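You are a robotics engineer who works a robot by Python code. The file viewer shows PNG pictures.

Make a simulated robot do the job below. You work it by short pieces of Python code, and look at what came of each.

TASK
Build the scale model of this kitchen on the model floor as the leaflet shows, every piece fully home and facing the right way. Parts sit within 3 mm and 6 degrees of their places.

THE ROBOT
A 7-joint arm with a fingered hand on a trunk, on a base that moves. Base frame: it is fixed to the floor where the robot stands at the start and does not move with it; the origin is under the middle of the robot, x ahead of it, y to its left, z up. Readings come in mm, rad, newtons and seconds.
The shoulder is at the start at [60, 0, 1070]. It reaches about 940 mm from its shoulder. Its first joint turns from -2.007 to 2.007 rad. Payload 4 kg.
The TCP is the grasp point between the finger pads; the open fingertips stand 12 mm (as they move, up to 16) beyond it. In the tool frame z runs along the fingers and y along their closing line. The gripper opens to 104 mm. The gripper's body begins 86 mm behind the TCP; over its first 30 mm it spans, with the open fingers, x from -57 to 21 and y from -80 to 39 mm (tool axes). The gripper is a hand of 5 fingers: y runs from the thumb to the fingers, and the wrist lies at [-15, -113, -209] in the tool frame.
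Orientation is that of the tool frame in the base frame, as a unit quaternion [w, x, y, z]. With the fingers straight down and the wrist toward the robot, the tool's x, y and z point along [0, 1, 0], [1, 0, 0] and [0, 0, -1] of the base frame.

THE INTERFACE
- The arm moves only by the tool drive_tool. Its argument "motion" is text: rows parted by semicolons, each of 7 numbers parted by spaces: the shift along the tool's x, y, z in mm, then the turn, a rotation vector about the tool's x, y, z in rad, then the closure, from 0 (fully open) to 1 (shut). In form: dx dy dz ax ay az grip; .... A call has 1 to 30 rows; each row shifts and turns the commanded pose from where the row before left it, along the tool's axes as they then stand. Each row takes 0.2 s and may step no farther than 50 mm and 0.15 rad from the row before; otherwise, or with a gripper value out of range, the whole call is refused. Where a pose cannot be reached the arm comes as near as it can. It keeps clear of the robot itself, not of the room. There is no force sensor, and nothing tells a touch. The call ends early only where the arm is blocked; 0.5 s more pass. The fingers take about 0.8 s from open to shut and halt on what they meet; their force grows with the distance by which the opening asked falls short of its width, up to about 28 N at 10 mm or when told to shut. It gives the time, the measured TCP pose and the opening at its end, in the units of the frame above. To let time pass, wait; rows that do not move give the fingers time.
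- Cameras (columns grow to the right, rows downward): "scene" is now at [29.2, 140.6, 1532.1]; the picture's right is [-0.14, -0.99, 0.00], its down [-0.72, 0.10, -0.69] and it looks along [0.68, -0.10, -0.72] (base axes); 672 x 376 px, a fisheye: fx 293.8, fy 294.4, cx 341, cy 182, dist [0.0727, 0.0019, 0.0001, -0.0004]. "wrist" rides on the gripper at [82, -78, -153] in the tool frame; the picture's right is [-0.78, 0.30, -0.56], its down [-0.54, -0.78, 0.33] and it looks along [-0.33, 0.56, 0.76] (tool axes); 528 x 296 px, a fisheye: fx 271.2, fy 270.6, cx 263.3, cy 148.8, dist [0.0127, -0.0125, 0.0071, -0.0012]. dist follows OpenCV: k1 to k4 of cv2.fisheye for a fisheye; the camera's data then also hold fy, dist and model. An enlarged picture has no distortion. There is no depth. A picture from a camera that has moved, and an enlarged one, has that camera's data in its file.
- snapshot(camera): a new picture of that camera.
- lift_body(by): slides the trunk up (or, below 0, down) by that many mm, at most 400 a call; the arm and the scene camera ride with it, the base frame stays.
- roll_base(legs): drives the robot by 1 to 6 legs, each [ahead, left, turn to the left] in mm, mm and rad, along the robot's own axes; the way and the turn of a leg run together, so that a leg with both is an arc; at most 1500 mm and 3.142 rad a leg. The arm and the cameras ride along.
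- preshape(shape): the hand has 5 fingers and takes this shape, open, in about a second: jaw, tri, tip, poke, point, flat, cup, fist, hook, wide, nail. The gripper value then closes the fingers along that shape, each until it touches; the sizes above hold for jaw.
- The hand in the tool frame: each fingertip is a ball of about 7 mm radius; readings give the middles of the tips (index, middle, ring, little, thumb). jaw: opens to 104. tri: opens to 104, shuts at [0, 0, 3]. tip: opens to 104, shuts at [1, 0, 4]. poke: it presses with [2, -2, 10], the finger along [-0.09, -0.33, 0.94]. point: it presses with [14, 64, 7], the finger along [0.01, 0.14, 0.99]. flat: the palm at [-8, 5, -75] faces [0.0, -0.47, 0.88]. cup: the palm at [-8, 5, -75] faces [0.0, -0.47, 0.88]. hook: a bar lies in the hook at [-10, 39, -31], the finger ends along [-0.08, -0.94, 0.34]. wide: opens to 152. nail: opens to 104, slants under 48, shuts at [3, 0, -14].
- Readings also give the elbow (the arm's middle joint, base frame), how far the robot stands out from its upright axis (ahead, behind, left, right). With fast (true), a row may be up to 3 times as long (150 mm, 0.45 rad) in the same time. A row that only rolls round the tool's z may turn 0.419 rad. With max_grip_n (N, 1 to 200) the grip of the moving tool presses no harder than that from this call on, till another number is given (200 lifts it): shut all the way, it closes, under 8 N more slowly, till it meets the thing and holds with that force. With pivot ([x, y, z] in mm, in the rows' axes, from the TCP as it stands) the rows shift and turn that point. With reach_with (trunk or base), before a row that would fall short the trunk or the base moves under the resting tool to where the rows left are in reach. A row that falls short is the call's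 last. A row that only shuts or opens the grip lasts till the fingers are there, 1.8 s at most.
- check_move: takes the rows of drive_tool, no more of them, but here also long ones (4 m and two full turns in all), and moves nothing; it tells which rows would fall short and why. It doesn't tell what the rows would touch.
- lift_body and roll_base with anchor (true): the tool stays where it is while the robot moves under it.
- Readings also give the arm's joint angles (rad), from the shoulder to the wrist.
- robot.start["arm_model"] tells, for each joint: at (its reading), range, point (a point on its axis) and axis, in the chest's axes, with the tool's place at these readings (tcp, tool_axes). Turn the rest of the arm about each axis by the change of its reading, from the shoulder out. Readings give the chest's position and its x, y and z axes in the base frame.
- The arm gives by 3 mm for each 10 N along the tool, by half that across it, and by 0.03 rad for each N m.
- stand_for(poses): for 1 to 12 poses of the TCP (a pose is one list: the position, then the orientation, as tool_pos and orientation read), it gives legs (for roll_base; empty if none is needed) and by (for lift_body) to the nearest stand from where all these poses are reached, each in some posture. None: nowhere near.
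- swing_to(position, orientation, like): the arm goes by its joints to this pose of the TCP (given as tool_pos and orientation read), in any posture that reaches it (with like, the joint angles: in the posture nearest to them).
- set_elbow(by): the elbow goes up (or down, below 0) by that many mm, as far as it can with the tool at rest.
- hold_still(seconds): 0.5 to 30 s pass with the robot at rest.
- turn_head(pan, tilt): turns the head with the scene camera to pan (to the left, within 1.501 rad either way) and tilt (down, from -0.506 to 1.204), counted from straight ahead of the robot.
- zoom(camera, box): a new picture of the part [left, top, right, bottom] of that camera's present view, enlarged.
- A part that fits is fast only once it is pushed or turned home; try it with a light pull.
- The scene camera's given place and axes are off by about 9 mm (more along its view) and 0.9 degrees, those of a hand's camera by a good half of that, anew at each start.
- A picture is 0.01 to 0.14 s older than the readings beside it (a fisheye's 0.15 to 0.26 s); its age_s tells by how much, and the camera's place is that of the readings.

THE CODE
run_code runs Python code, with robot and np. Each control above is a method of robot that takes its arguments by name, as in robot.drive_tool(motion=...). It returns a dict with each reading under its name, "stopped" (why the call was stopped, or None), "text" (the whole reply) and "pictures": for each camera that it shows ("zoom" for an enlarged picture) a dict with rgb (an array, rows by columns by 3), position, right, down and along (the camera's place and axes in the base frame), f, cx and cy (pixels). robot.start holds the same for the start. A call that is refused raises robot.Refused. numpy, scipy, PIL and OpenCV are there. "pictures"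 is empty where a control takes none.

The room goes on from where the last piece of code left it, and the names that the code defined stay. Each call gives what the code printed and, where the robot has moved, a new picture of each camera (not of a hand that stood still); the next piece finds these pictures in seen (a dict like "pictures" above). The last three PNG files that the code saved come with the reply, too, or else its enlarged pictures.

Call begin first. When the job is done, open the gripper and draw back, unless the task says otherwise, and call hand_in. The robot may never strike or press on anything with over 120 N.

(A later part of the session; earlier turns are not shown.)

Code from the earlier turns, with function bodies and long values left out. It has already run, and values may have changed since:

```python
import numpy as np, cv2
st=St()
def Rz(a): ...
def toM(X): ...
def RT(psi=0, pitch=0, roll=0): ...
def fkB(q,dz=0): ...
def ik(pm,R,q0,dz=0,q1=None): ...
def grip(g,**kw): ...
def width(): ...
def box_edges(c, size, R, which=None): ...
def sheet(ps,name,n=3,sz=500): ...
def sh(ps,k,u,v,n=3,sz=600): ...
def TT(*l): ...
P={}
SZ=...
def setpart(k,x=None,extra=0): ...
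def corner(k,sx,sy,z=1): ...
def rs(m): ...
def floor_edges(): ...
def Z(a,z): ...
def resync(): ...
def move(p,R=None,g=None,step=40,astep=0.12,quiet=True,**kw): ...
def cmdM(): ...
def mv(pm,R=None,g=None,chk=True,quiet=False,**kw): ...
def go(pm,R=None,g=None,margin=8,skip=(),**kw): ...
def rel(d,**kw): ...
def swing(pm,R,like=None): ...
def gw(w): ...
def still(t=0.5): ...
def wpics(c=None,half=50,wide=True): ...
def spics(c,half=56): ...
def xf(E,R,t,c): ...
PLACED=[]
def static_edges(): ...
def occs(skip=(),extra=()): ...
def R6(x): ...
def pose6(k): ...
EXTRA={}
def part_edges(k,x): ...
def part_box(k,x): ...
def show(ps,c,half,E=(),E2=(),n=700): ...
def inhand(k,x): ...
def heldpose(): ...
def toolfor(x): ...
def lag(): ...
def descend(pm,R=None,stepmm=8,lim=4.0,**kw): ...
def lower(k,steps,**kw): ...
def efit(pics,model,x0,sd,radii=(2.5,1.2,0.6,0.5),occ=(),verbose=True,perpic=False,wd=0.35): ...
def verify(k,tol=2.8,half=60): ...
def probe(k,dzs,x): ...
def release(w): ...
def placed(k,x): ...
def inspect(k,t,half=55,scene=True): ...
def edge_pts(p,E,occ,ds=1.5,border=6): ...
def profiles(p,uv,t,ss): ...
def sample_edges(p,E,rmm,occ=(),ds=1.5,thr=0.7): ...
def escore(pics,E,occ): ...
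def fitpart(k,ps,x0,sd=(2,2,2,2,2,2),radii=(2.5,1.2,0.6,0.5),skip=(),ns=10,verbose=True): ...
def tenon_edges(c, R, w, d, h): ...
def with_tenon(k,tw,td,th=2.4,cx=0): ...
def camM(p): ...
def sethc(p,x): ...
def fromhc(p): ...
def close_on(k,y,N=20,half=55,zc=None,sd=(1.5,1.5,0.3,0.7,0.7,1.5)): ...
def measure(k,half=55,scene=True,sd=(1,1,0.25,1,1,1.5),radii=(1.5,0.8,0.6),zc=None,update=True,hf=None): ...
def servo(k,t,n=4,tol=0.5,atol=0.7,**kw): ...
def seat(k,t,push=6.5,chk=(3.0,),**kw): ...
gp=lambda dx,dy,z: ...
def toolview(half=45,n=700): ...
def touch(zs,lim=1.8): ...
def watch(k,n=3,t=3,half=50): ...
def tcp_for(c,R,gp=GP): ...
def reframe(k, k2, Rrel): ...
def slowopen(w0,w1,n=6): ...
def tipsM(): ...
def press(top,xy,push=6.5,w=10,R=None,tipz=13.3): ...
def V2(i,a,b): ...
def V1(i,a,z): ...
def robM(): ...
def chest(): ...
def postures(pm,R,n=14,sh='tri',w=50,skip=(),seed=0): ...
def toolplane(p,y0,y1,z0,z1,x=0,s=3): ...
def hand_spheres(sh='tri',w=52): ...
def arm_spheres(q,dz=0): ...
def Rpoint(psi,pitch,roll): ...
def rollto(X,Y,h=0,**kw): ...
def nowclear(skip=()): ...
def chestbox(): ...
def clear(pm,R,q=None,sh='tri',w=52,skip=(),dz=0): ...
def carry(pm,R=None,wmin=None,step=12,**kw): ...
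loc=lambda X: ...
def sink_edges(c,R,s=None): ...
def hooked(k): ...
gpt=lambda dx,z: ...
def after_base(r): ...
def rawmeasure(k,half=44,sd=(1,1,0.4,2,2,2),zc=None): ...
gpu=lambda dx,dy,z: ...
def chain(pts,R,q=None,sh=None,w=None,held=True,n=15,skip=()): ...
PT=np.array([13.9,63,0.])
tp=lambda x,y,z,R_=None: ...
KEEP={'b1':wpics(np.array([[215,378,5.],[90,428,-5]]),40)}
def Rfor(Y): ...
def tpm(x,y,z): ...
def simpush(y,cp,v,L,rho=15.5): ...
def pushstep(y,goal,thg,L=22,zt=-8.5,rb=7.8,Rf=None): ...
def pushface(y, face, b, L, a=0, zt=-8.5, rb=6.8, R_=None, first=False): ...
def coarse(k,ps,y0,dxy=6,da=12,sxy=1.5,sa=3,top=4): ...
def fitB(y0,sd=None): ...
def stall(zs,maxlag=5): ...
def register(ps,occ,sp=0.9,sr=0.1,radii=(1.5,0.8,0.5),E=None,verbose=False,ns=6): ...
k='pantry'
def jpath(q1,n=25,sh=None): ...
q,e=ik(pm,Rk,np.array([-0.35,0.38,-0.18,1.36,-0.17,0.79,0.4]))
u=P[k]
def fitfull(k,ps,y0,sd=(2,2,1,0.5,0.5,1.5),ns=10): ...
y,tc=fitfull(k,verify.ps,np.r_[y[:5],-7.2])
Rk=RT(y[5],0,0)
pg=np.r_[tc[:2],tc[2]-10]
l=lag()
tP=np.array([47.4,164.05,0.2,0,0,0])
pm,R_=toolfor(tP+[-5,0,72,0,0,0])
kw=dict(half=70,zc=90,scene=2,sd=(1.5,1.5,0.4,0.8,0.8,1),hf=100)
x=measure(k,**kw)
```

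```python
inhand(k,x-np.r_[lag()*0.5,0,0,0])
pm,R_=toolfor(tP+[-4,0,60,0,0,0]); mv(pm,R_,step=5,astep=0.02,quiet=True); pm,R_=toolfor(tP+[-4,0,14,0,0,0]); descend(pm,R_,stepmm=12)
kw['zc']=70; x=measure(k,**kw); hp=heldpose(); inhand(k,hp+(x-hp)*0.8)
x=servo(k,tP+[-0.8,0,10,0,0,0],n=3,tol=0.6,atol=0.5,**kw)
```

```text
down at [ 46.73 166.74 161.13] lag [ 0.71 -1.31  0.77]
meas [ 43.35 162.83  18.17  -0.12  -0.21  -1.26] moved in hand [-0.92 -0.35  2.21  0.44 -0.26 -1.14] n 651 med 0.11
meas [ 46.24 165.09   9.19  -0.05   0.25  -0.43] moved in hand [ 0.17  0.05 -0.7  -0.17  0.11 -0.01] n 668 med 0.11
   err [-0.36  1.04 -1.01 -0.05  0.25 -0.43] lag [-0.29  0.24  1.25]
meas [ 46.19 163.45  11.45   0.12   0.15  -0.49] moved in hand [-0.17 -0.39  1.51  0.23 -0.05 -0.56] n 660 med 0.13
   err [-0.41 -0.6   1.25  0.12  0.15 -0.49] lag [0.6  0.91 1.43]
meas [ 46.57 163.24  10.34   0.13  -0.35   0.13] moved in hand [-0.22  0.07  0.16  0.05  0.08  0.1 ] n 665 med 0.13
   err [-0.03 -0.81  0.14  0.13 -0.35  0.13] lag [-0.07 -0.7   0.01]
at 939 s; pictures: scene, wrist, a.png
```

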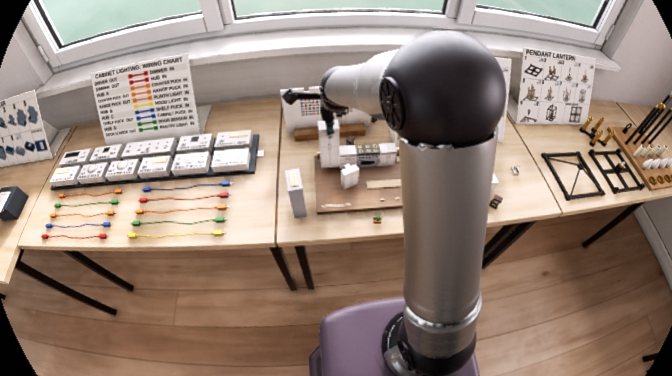

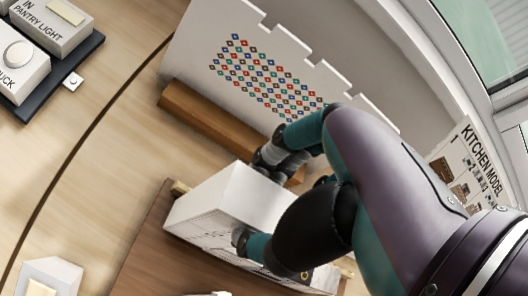

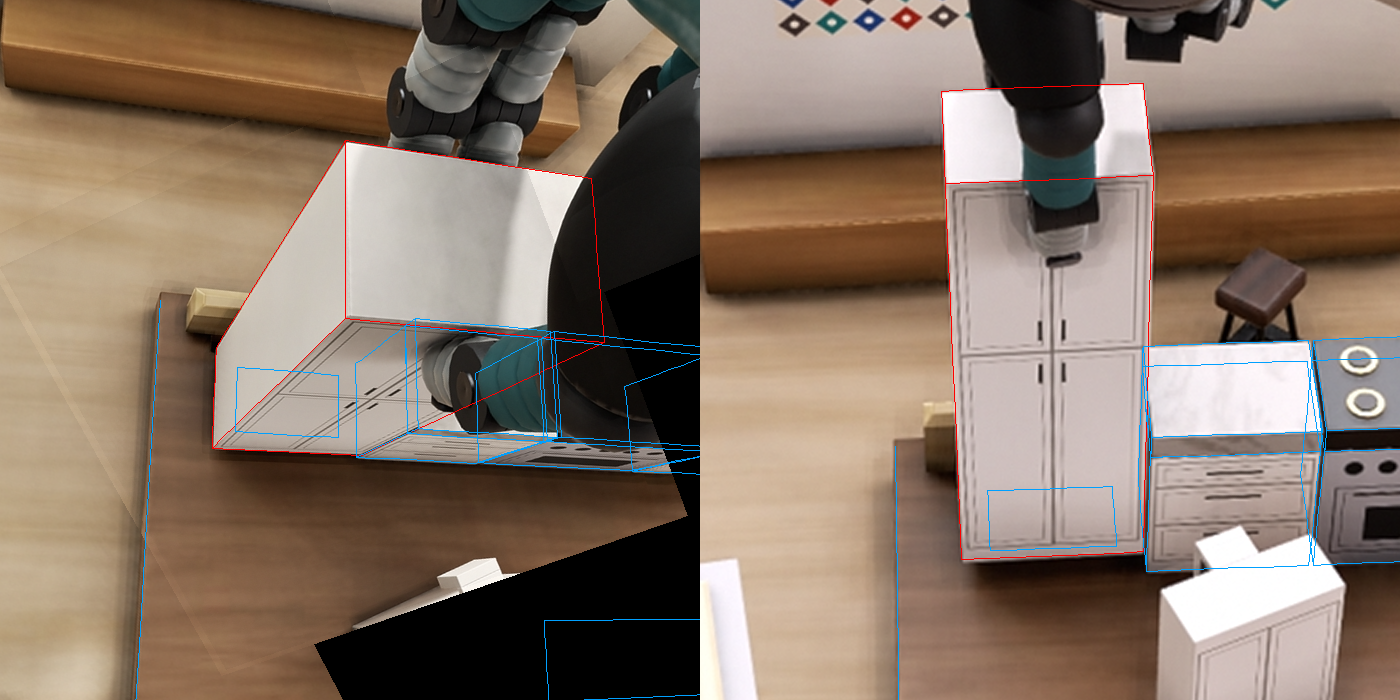

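```python
rel([0.4,0.6,0],quiet=True,chk=False)
x=seat(k,tP,**kw); print(width())
```

```text
meas [ 46.35 163.85   4.95   0.51  -0.07   0.46] moved in hand [-0.65 -0.27  0.47  0.03  0.3   0.35] n 666 med 0.12
   entered? [-1.05 -0.2   4.75  0.51 -0.07  0.46] lag [-0.28 -2.59  0.22]
meas [ 47.05 163.86   0.33  -0.66   0.11   0.51] moved in hand [ 0.84 -0.08 -3.34 -0.88  0.13  0.04] n 667 med 0.07
   pushed: lag [-0.17 -0.55  7.02] now [-0.35 -0.19  0.13 -0.66  0.11  0.51] lag [ 0.05 -0.5   2.52]
26.9
at 945 s; pictures: scene, wrist, a.png
```

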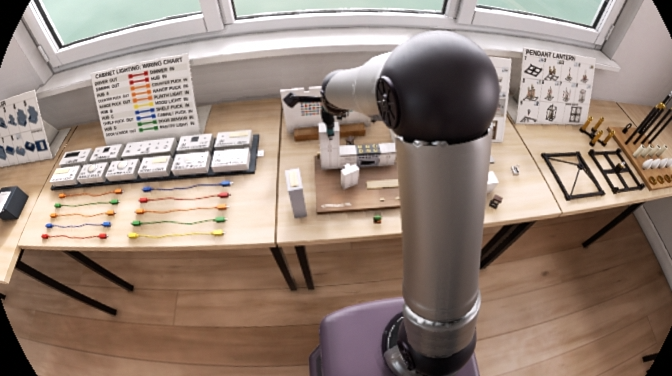

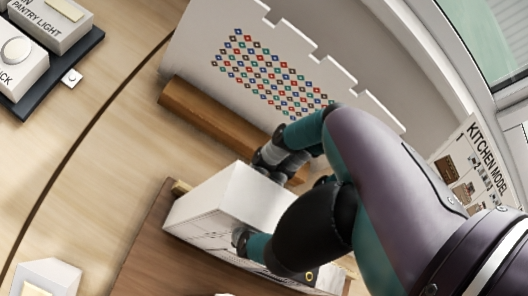

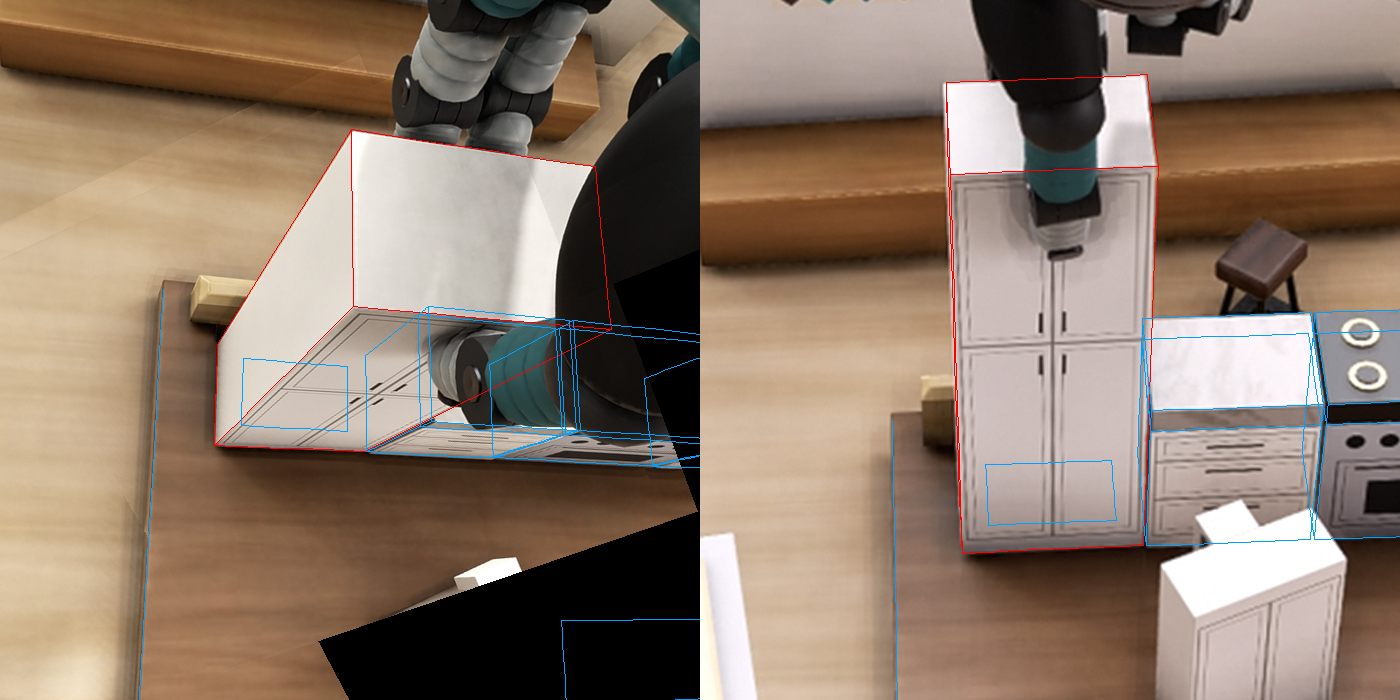

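```python
rel([0,0,1.5],quiet=True,chk=False); slowopen(24,58,n=6); placed(k,tP); rel([0,0,40],step=10,quiet=True,chk=False)
PLACED.remove(k); x=inspect(k,tP,half=75,scene=True); PLACED.append(k)
k='fridge'; u=P[k]; Rk=RT(u[3],0,0)
chain([cmdM(),[10,90,200],[u[0],u[1],200],[u[0],u[1],u[2]+u[6]+25],[u[0],u[1],u[2]+u[6]-10]],[st.cmd[1],RT(-40),Rk,Rk,Rk],held=False);
```

```text
fit pantry [ 47.06 163.94   0.17  -0.21   0.18   0.68] n 772 med 0.08 score 3.21
   off [-0.34 -0.11 -0.03 -0.21  0.18  0.68]
[ 10.  90. 200.] e 0.000 [(20.6, 'fing', 'pantry'), (27.3, 'thumb', 'pantry'), (58.7, 'curl', 'pantry')] held None q [-0.93  0.4  -0.5   1.69 -0.53  0.91  1.48]
[-49.81  27.81 200.  ] e 0.000 [(44.5, 'fing', 'pantry'), (68.6, 'thumb', 'fridge'), (69.6, 'fing', 'fridge')] held None q [-1.09  0.59 -0.54  1.43 -0.29  1.49  2.08]
[-49.81  27.81 141.7 ] e 0.000 [(16.7, 'fing', 'fridge'), (17.4, 'thumb', 'fridge'), (49.5, 'curl', 'fridge')] held None q [-1.08  0.67 -0.52  1.5  -0.26  1.36  2.13]
[-49.81  27.81 106.7 ] e 0.000 [(10.1, 'fing', 'fridge'), (10.1, 'thumb', 'fridge'), (14.5, 'curl', 'fridge')] held None q [-1.07  0.72 -0.51  1.52 -0.24  1.29  2.16]
at 950 s; pictures: scene, wrist, a.png
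```

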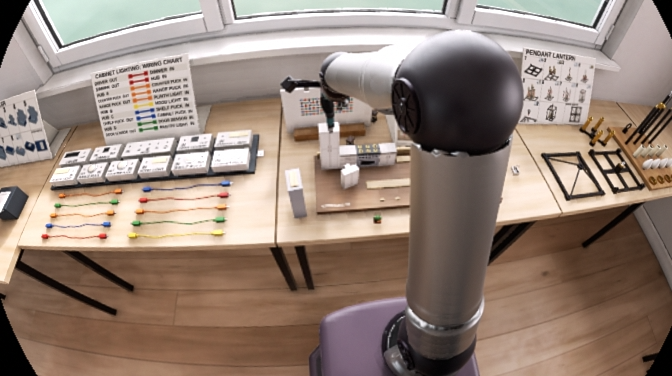

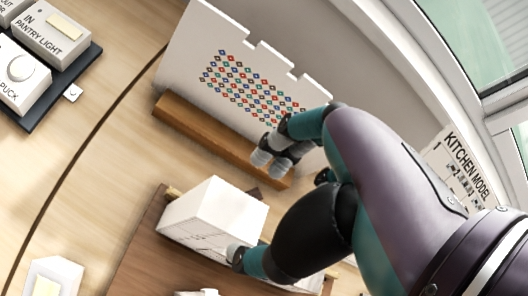

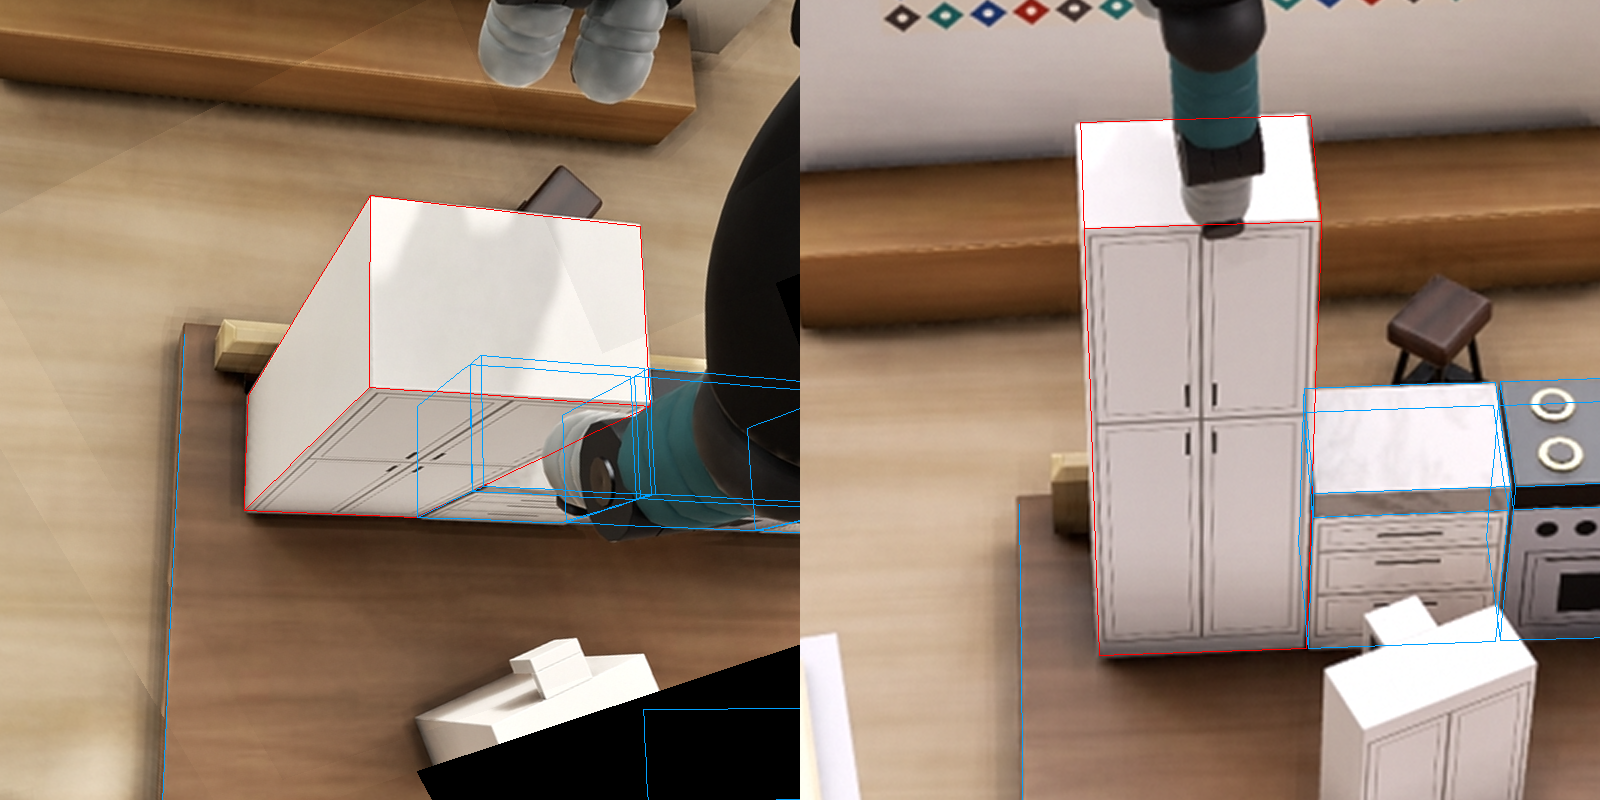

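```python
print('fridge' in EXTRA)
go([10,90,205],RT(-40),quiet=True); go([u[0],u[1],190],Rk,quiet=True); go([u[0],u[1],u[2]+u[6]+28],Rk); still()
ps=wpics(pose6(k)[:3]+[0,0,95],70,wide=False); y,tc=fitfull(k,ps,pose6(k)); print(tc)
show(ps,y[:3]+[0,0,85],75,part_edges(k,y)).save('a.png')
```

```text
True
at [-48.3  28.3 144.8] err [1.5 0.5 0.1] rot [ 0.1 -0.2 -0.1] w 56.5 q [-1.09  0.66 -0.54  1.5  -0.26  1.37  2.12]
fit fridge [-48.89  28.37 -17.66   0.13   0.06 -82.29] n 314 med 0.05 score 2.75
[-49.18  28.19 117.04]
at 955 s; pictures: scene, wrist, a.png
```

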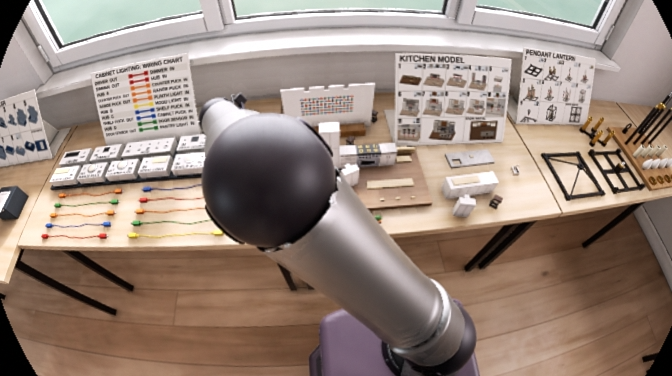

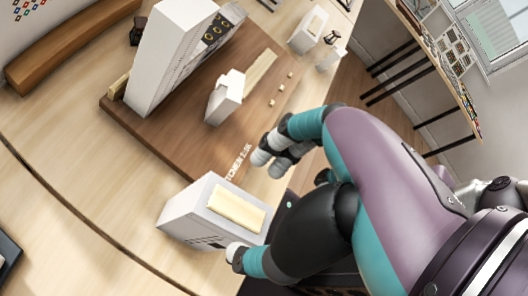

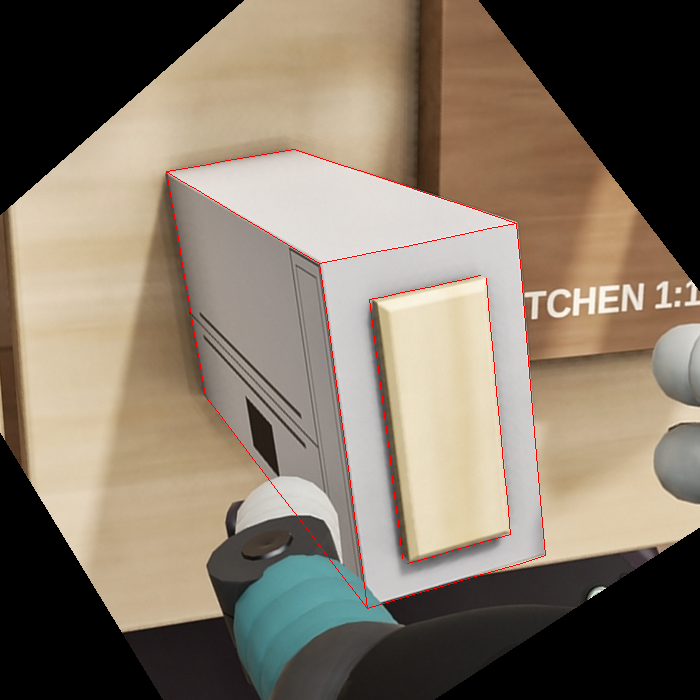

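```python
Rk=RT(y[5],0,0); pg=np.r_[tc[:2],tc[2]-9]; pg[:2]-=0.5*lag()[:2]
descend(pg,Rk); print(tipsM()[[0,1,4]])
x=close_on(k,y,N=20,half=70,zc=90,sd=(1.5,1.5,0.6,0.7,0.7,1.5)); I1=close_on.I
rel([0,0,12],step=4,quiet=True,chk=False); still(); print(width(),lag())
rel([0,0,98],step=15,quiet=True); still(); x=rawmeasure(k,half=70,zc=90,sd=(2,3,0.4,1.5,1.5,1)); inhand(k,x-np.r_[lag(),0,0,0]); print(width())
tF=np.array([277.6,164.05,0.2,0,0,0]); pm,R_=toolfor(tF+[5,0,75,0,0,0])
chain([cmdM(),[60,20,220],[200,60,220],pm],[Rk,RT(-50),RT(-15),R_]); sheet([I1,rawmeasure.I],'a.png',2,600)
```

```text
down at [-48.97  27.29 106.73] lag [ 0.93 -0.63 -1.31]
[[-14.14  41.29 102.9 ]
 [-12.1   23.6  102.48]
 [-86.21  21.44 103.77]]
w 27.3 [[7.9, 20.9, 3.6], [-9.0, 20.7, 4.1], [-25.1, -8.0, -62.3], [-36.2, -8.2, -67.7], [0.7, -24.8, 2.9]]
fit fridge [-48.68  28.07 -16.89   0.88   0.04 -82.81] n 283 med 0.05 score 2.83
27.4 [ 0.54 -0.52  1.09]
fit fridge [-50.36  26.24  93.74   0.66  -0.48 -82.51] n 282 med 0.05 score 3.03
27.4
[ 60.  20. 220.] e 0.000 [(115.0, 'fing', 'pantry'), (140.4, 'thumb', 'pantry'), (144.0, 'fing', 'upB')] held (40.6, 'upB') q [-1.07  0.18 -0.6   1.89 -0.62  1.05  1.67]
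[200.  60. 220.] e 0.000 [(109.2, 'fing', 'pantry'), (137.0, 'thumb', 'pantry'), (142.8, 'fing', 'upB')] held (28.3, 'upB') q [-0.68  0.06 -0.75  2.02 -0.2   0.46  0.36]
[283.62 165.35 199.27] e 0.000 [(130.3, 'fing', 'ctB'), (133.7, 'thumb', 'ctB'), (134.7, 'fing', 'door')] held (15.2, 'ctB') q [ 0.02  0.42 -0.36  1.63  0.63  0.58 -0.74]
at 965 s; pictures: scene, wrist, a.png
```

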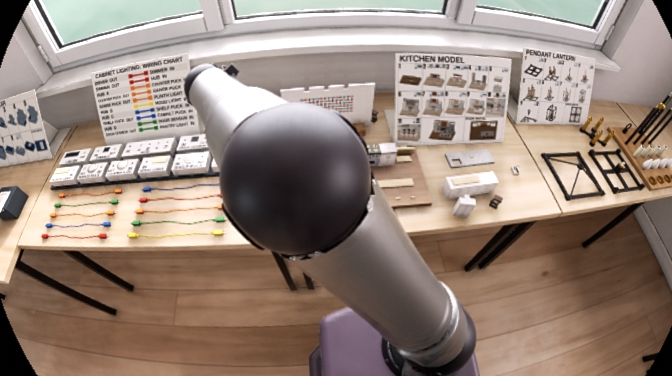

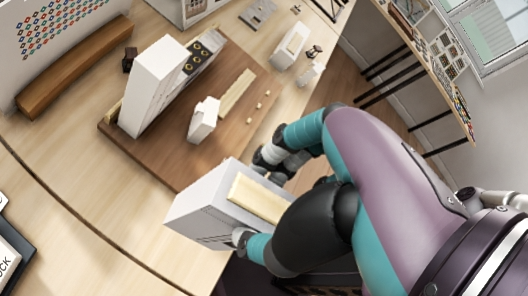

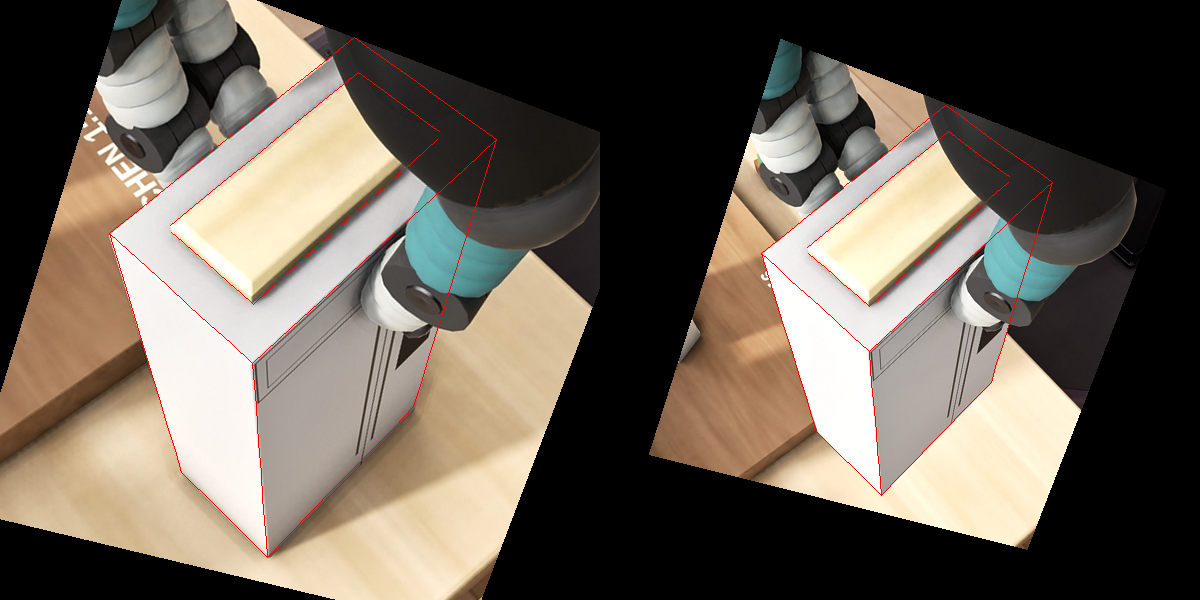

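```python
chain([cmdM(),[50,70,222],[190,105,222],pm],[Rk,RT(-50),RT(-15),R_])
for p,Rr in (([50,70,222],RT(-50)),([190,105,222],RT(-15)),(pm,R_)): carry(p,Rr,step=15,quiet=True); print(lag(),width())
still(); kw=dict(half=70,zc=60,scene=2,sd=(1.5,1.5,0.4,0.8,0.8,1),hf=95); x=measure(k,**kw)
```

```text
[ 50.  70. 222.] e 0.000 [(77.5, 'fing', 'pantry'), (102.7, 'thumb', 'pantry'), (129.8, 'curl', 'pantry')] held (30.8, 'upB') q [-0.97  0.32 -0.58  1.73 -0.53  1.02  1.56]
[190. 105. 222.] e 0.000 [(73.1, 'fing', 'pantry'), (96.1, 'thumb', 'pantry'), (126.5, 'curl', 'pantry')] held (29.4, 'upB') q [-0.4   0.18 -0.47  1.88 -0.13  0.48  0.33]
[283.62 165.35 199.27] e 0.000 [(130.3, 'fing', 'ctB'), (131.2, 'fing', 'pantry'), (133.7, 'thumb', 'ctB')] held (15.2, 'ctB') q [ 0.21  0.4  -0.11  1.63  0.45  0.54 -0.62]
[-0.52 -2.46  0.43] 27.3
[ 0.74 -1.87 -0.67] 27.3
[0.29 0.18 0.06] 26.5
meas [282.3  160.92  74.4    0.07  -0.36   0.79] moved in hand [-0.78 -0.15  0.2   0.03 -0.    1.25] n 933 med 0.14
at 974 s; pictures: scene, wrist, a.png
```

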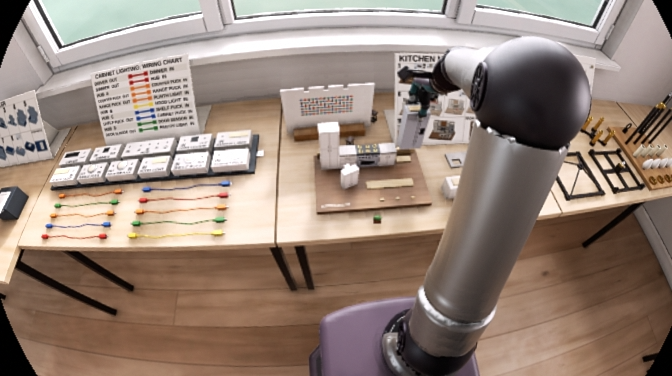

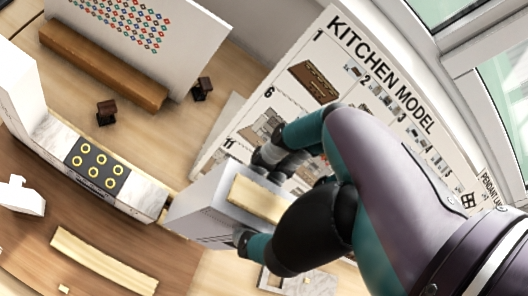

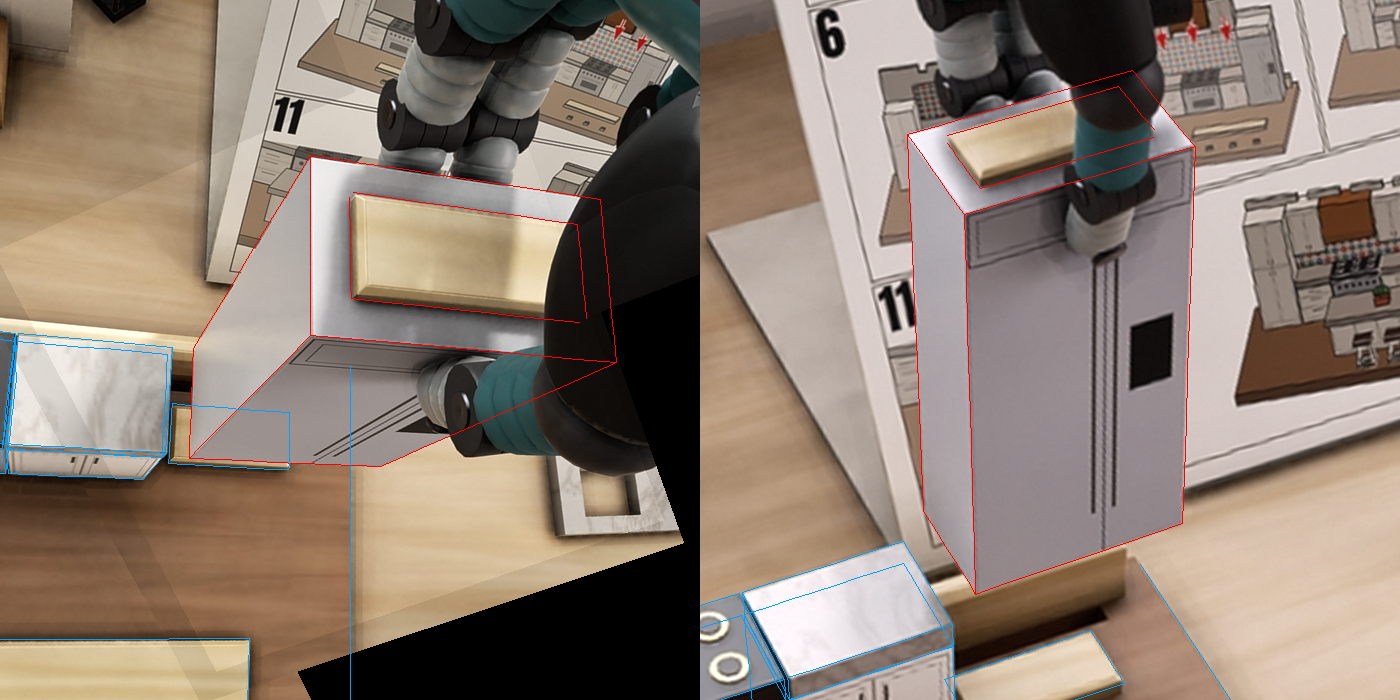

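```python
inhand(k,x-np.r_[lag()*0.5,0,0,0])
pm,R_=toolfor(tF+[4,0,66,0,0,0]); mv(pm,R_,step=5,astep=0.02,quiet=True); pm,R_=toolfor(tF+[4,0,14,0,0,0]); descend(pm,R_,stepmm=12)
x=measure(k,**kw); hp=heldpose(); inhand(k,hp+(x-hp)*0.8)
x=servo(k,tF+[0.7,0,10,0,0,0],n=3,tol=0.6,atol=0.5,**kw)
```

```text
down at [285.13 165.84 139.33] lag [ 1.22 -2.86  0.2 ]
meas [280.83 163.46  16.19   0.3    0.58  -1.36] moved in hand [-1.47  0.31  0.35  0.27  0.28 -1.65] n 822 med 0.12
meas [278.17 163.1    9.1    0.23   0.31  -0.08] moved in hand [-0.47 -0.24  0.77  0.1   0.16  0.44] n 788 med 0.16
   err [-0.13 -0.95 -1.1   0.23  0.31 -0.08] lag [ 1.71 -2.63 -0.4 ]
meas [279.02 163.92  10.29  -0.27  -0.9   -0.14] moved in hand [ 1.18  0.17 -0.96 -0.17 -0.61 -0.1 ] n 807 med 0.10
   err [ 0.72 -0.13  0.09 -0.27 -0.9  -0.14] lag [ 0.96 -1.98 -0.28]
meas [278.43 164.62   8.98  -0.07   0.07  -0.2 ] moved in hand [ 0.22  0.19 -1.26 -0.25  0.29  0.  ] n 826 med 0.11
   err [ 0.13  0.57 -1.22 -0.07  0.07 -0.2 ] lag [ 0.15 -2.69 -0.43]
at 984 s; pictures: scene, wrist, a.png
```

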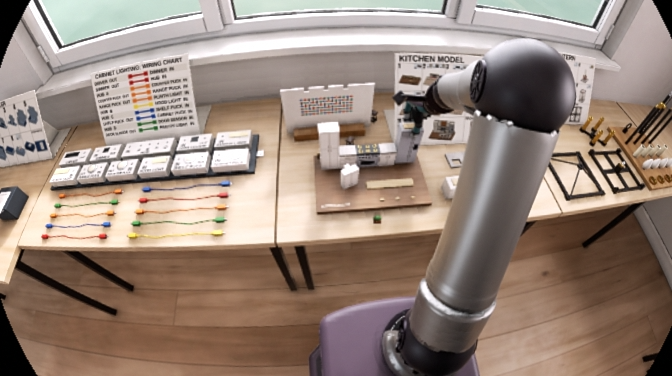

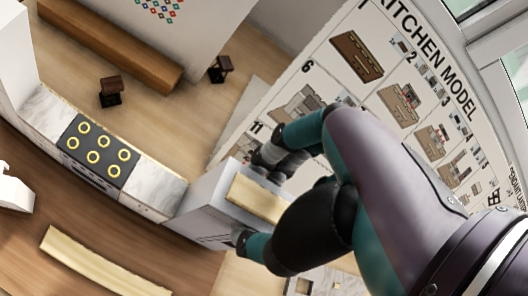

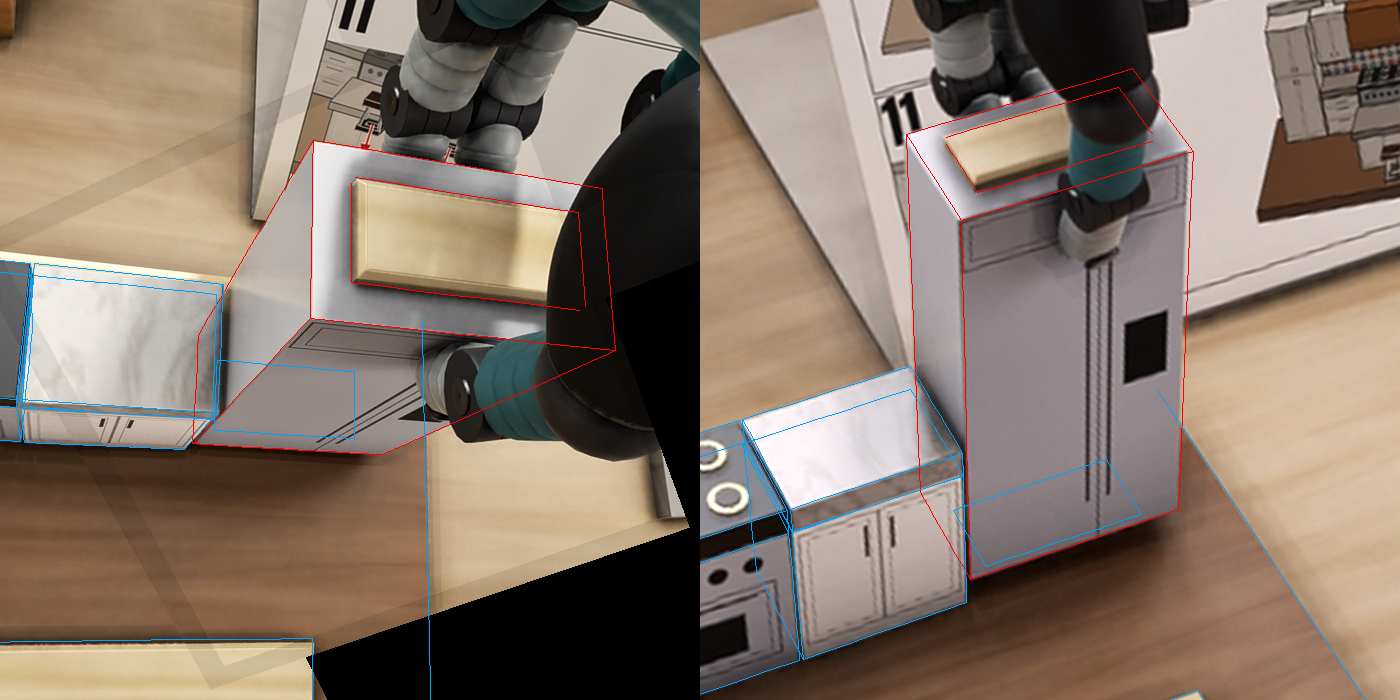

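```python
rel([-0.4,-0.3,0],quiet=True,chk=False)
x=seat(k,tF,**kw); print(width())
```

```text
meas [277.99 164.21   2.72  -0.23   0.08  -0.05] moved in hand [ 0.27 -0.13 -0.54 -0.18 -0.13  0.11] n 828 med 0.10
   entered? [ 0.39  0.16  2.52 -0.23  0.08 -0.05] lag [ 0.76 -2.76  0.16]
meas [276.52 164.     1.8   -0.65  -0.03   0.04] moved in hand [-1.04 -1.46  3.01  0.05 -0.02  0.01] n 801 med 0.11
   pushed: lag [-0.08 -2.44  6.76] now [-1.08 -0.05  1.6  -0.65 -0.03  0.04] lag [ 0.13 -0.84  1.56]
27.0
at 989 s; pictures: scene, wrist, a.png
```

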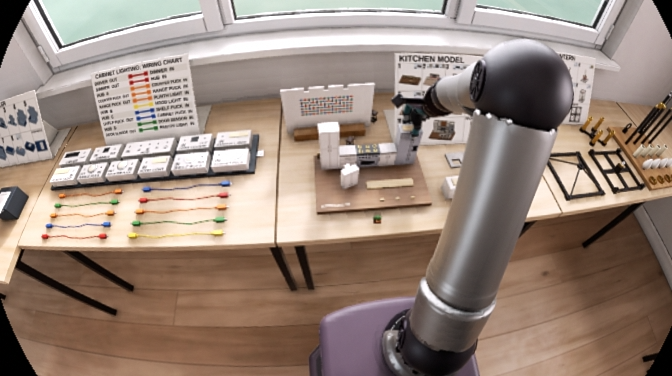

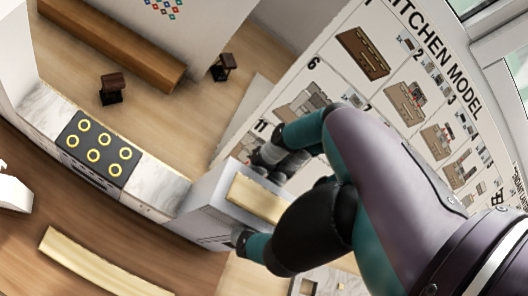

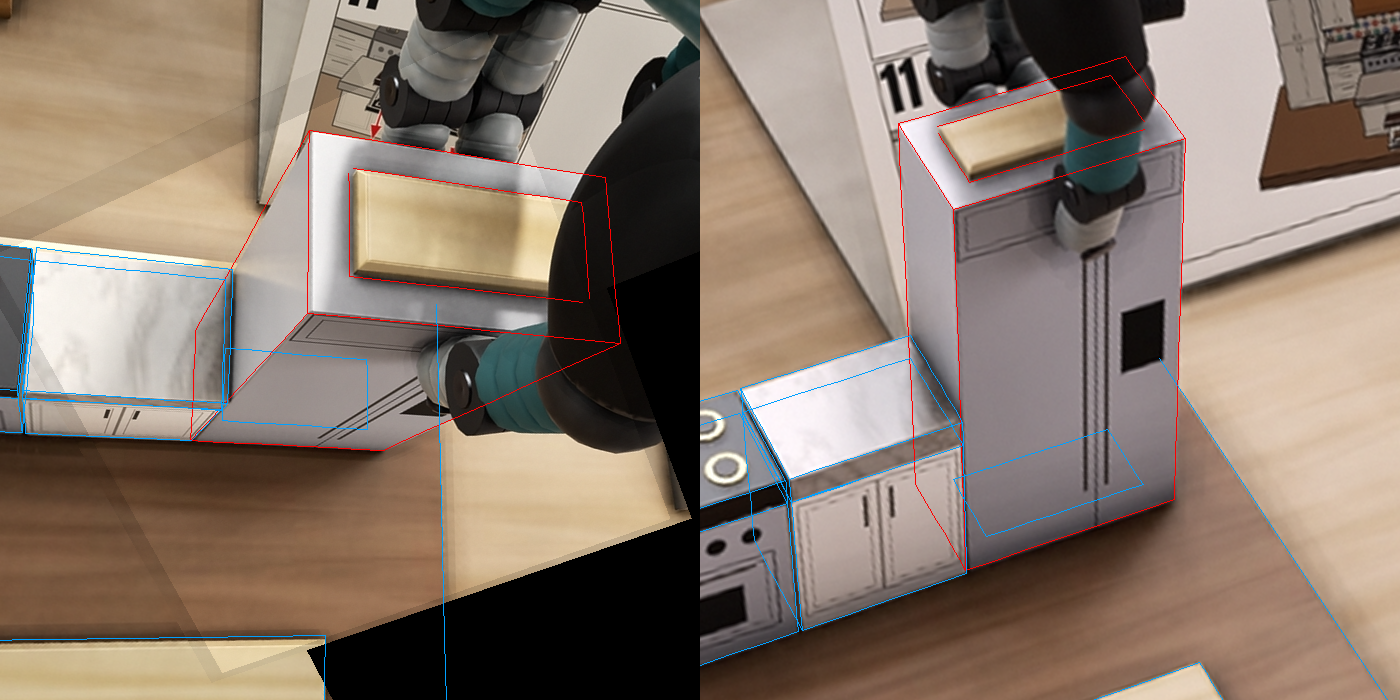

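```python
rel([0,0,1.0],quiet=True,chk=False); slowopen(24,58,n=6); placed(k,tF); rel([0,0,45],step=10,quiet=True,chk=False)
R0=RT(0); grip(gw(10)); still(); press(138.8,[277.6,165.5],R=R0)
rel([0,0,20],quiet=True); grip(gw(60)); still()
PLACED.remove(k); x=inspect(k,tF,half=75,scene=True); PLACED.append(k)
```

```text
press: free lag -0.4 (top, lag) [[138.4, 0.6], [138.1, 2.8], [137.5, 5.2]]
fit fridge [276.62 164.16   1.08   0.15   0.25  -0.14] n 995 med 0.14 score 2.85
   off [-0.98  0.11  0.88  0.15  0.25 -0.14]
at 1004 s; pictures: scene, wrist, a.png
```

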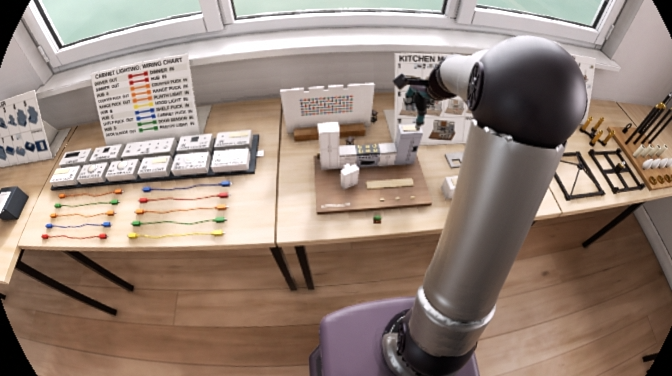

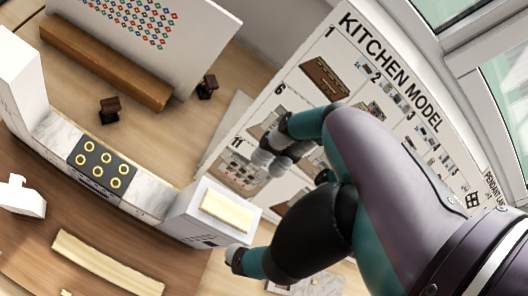

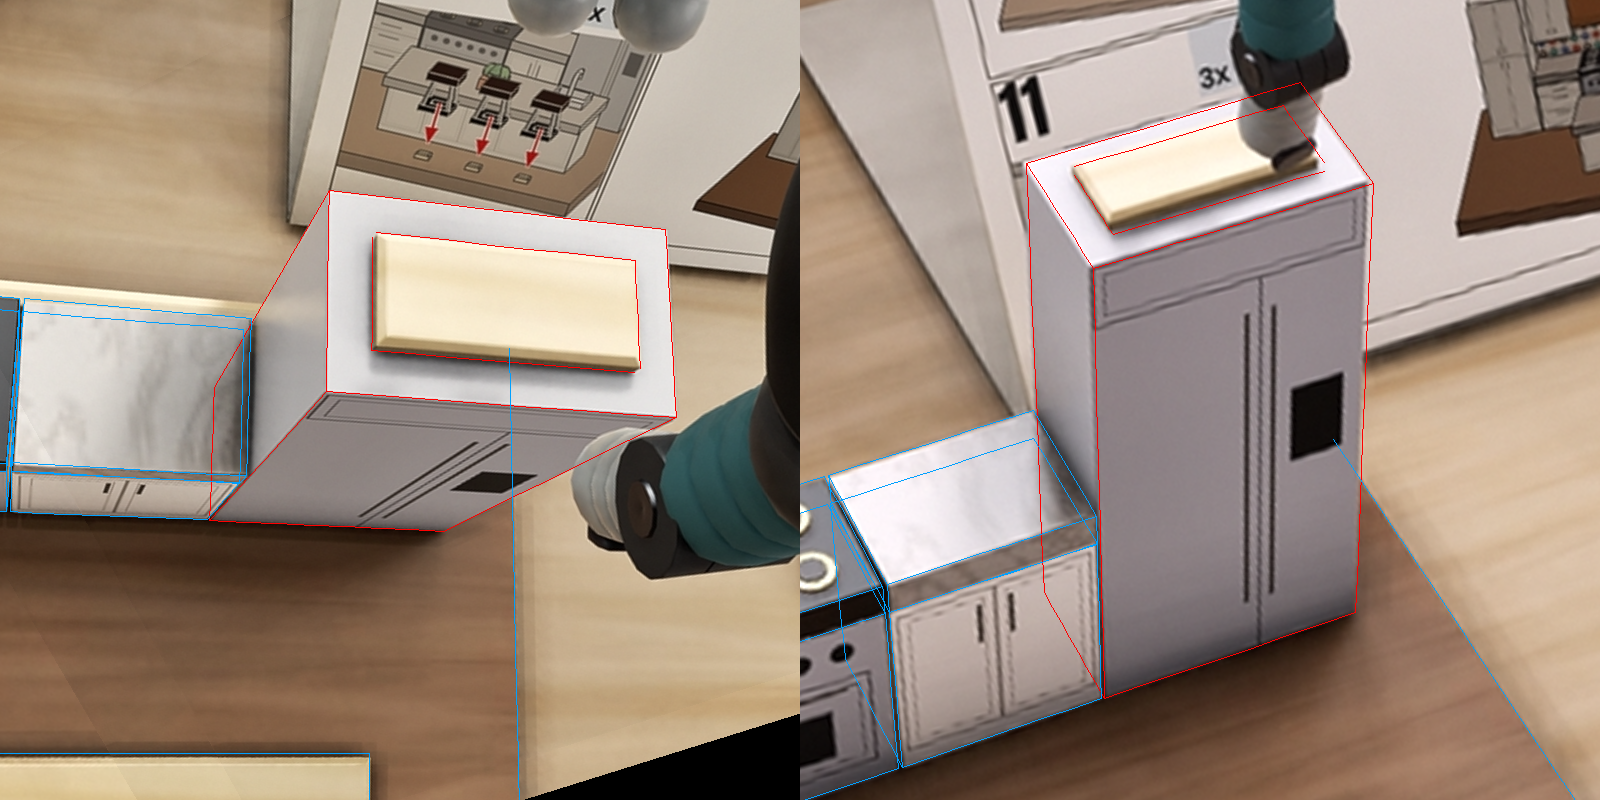

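```python
print({k:len(v) for k,v in KEEP.items()}, 'top' in EXTRA,'hood' in EXTRA)
pt=[KEEP['b1'][6],KEEP['b2'][6],KEEP['b3'][6]]
def fitsize(k,ps,x0,s0,sd=(2,2,0.5,2),ss=(1,1,2),ef=None):
    ef=ef or (lambda c,s,R: box_edges(c,s,R))
    f=lambda x: ef(x[:3],x[4:],Rz(x[3])); x=np.r_[x0[:3],x0[5],s0]
    x=efit(ps,f,x,list(sd)+list(ss),radii=(3,2,1,0.6),occ=occs(skip=(k,))); return x,f(x)
x,E=fitsize('top',pt,pose6('top'),SZ['top'])
ims=[show([p],x[:3]+[0,0,10],48,E,n=500) for p in pt]
sheet(ims,'a.png',3,500)
res=[]
for psi in (-98.4,81.6):
  for ro in range(-30,35,5):
    for pit in (0,-4,4):
      R_=RT(psi,pit,ro); pm=tcp_for([90.2,428,-5],R_); c=[x_ for x_ in clear(pm,R_,None,'tri',80,skip=('table','top'))][:3]; res.append((c[0][0],psi,pit,ro,c))
for r_ in sorted(res,reverse=True)[:8]: print(r_)
```

```text
{'b1': 7, 'b2': 7, 'b3': 8} False False
fit [ 89.94 428.23 -17.88  -8.23  64.69  36.28  19.34] n 490 med 0.09
(3.9, -98.4, 0, 15, [(3.9, 'curl', 'holder'), (4.4, 'cam', 'sill'), (7.5, 'wrist', 'wall')])
(3.8, -98.4, 4, 15, [(3.8, 'cam', 'sill'), (4.4, 'curl', 'holder'), (6.6, 'wrist', 'wall')])
(3.2, -98.4, -4, 15, [(3.2, 'curl', 'holder'), (6.2, 'cam', 'sill'), (6.3, 'wrist', 'wall')])
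(-0.5, -98.4, 4, 0, [(-0.5, 'cam', 'sill'), (4.4, 'cam', 'roomwall'), (18.4, 'curl', 'holder')])
(-1.4, 81.6, -4, 10, [(-1.4, 'cam', 'wall'), (3.8, 'wrist', 'sill'), (34.3, 'fing', 'hood')])
(-6.1, 81.6, 0, 10, [(-6.1, 'cam', 'wall'), (5.9, 'wrist', 'sill'), (34.3, 'thumb', 'holder')])
(-6.2, -98.4, -4, -5, [(-6.2, 'cam', 'roomwall'), (-4.1, 'cam', 'sill'), (21.5, 'curl', 'holder')])
(-6.7, 81.6, -4, -5, [(-6.7, 'cam', 'wall'), (30.1, 'thumb', 'holder'), (38.0, 'fing', 'hood')])
at 1004 s; pictures: a.png
```

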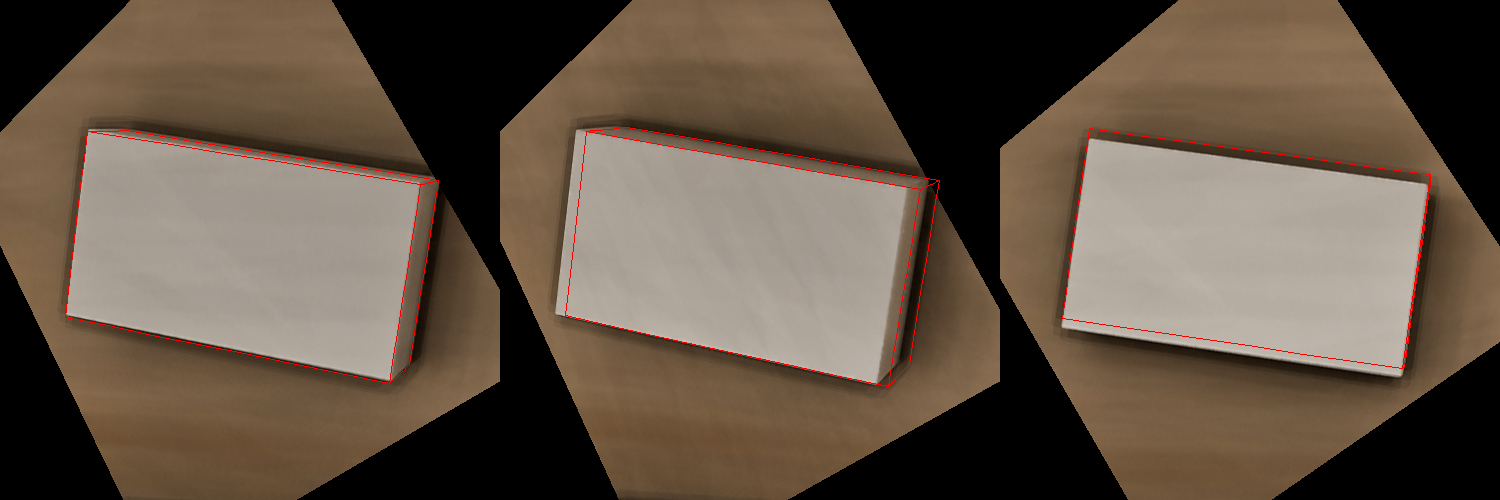

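```python
SZ['top']=(64.2,36,19.8); setpart('top',np.r_[89.5,428,-18,-8.2,SZ['top']])
for Y_ in (450,460,470,480):
  for psi in (-8,-25,-40):
    b=[]
    for pit in (0,-4):
      for ro in (-20,-10,0,10,20):
        R_=RT(psi,pit,ro); pm=tcp_for([95,Y_,-7],R_); c=clear(pm,R_,None,'tri',52,skip=('table','top'))[:2]; b.append((c[0][0],pit,ro,c))
    b.sort(reverse=True); print(Y_,psi,b[0],[x_ for x_ in b if x_[1]==0][0][:3])
print('push')
res=[]
for psi in (50,60,70,80,90,100,110):
  for pit in (-20,-27,-34,-40):
    for ro in (-10,0,10):
      R_=RT(psi,pit,ro); cs=[clear(tcp_for([87,Yt,-7],R_,PT),R_,None,'point',50,skip=('table','top'))[0] for Yt in (398,420,445)]; res.append((min(cs)[0],psi,pit,ro,cs))
for r_ in sorted(res,reverse=True)[:8]: print(r_)
```

```text
450 -8 (6.0, -4, -20, [(6.0, 'wrist', 'wall'), (24.7, 'thumb', 'holder')]) (-8.2, 0, -20)
450 -25 (23.1, -4, -20, [(23.1, 'wrist', 'wall'), (30.3, 'thumb', 'holder')]) (8.6, 0, -20)
450 -40 (35.2, -4, -20, [(35.2, 'cam', 'sill'), (37.8, 'thumb', 'holder')]) (32.1, 0, -20)
460 -8 (13.1, -4, -10, [(13.1, 'wrist', 'wall'), (34.2, 'thumb', 'holder')]) (-1.3, 0, -20)
460 -25 (30.9, -4, -20, [(30.9, 'wrist', 'wall'), (35.1, 'fing', 'roomwall')]) (16.1, 0, -20)
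460 -40 (36.5, 0, -20, [(36.5, 'palm', 'roomwall'), (38.9, 'cam', 'sill')]) (36.5, 0, -20)
470 -8 (20.7, -4, -10, [(20.7, 'wrist', 'wall'), (27.3, 'fing', 'roomwall')]) (6.6, 0, -10)
470 -25 (27.3, -4, -10, [(27.3, 'fing', 'roomwall'), (30.7, 'wrist', 'wall')]) (24.3, 0, -20)
470 -40 (26.5, 0, -20, [(26.5, 'palm', 'roomwall'), (28.9, 'fing', 'roomwall')]) (26.5, 0, -20)
480 -8 (18.0, -4, 0, [(18.0, 'fing', 'roomwall'), (23.4, 'wrist', 'wall')]) (11.9, 0, -10)
480 -25 (19.8, -4, 0, [(19.8, 'fing', 'roomwall'), (26.4, 'wrist', 'wall')]) (19.3, 0, -10)
480 -40 (17.3, 0, 0, [(17.3, 'cam', 'sill'), (21.0, 'wrist', 'wall')]) (17.3, 0, 0)
push
(15.2, 60, -34, 0, [(15.2, 'fing', 'holder'), (19.6, 'cam', 'wall'), (17.4, 'wrist', 'sill')])
(15.2, 50, -34, 0, [(15.2, 'fing', 'holder'), (19.8, 'cam', 'wall'), (23.8, 'wrist', 'sill')])
(14.9, 50, -27, 10, [(14.9, 'thumb', 'holder'), (24.4, 'cam', 'wall'), (22.1, 'wrist', 'sill')])
(14.2, 70, -27, 0, [(14.9, 'thumb', 'holder'), (14.2, 'cam', 'wall'), (17.2, 'cam', 'wall')])
(13.8, 60, -27, 0, [(13.8, 'thumb', 'holder'), (14.7, 'cam', 'wall'), (16.1, 'cam', 'wall')])
(13.1, 60, -20, 10, [(13.1, 'thumb', 'holder'), (15.1, 'cam', 'wall'), (20.5, 'wrist', 'sill')])
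(11.3, 70, -34, 0, [(15.1, 'fing', 'holder'), (19.6, 'cam', 'wall'), (11.3, 'wrist', 'sill')])
(11.2, 60, -40, -10, [(15.2, 'fing', 'holder'), (11.2, 'cam', 'wall'), (11.6, 'cam', 'wall')])
at 1004 s; pictures: none, as the robot has not moved
```

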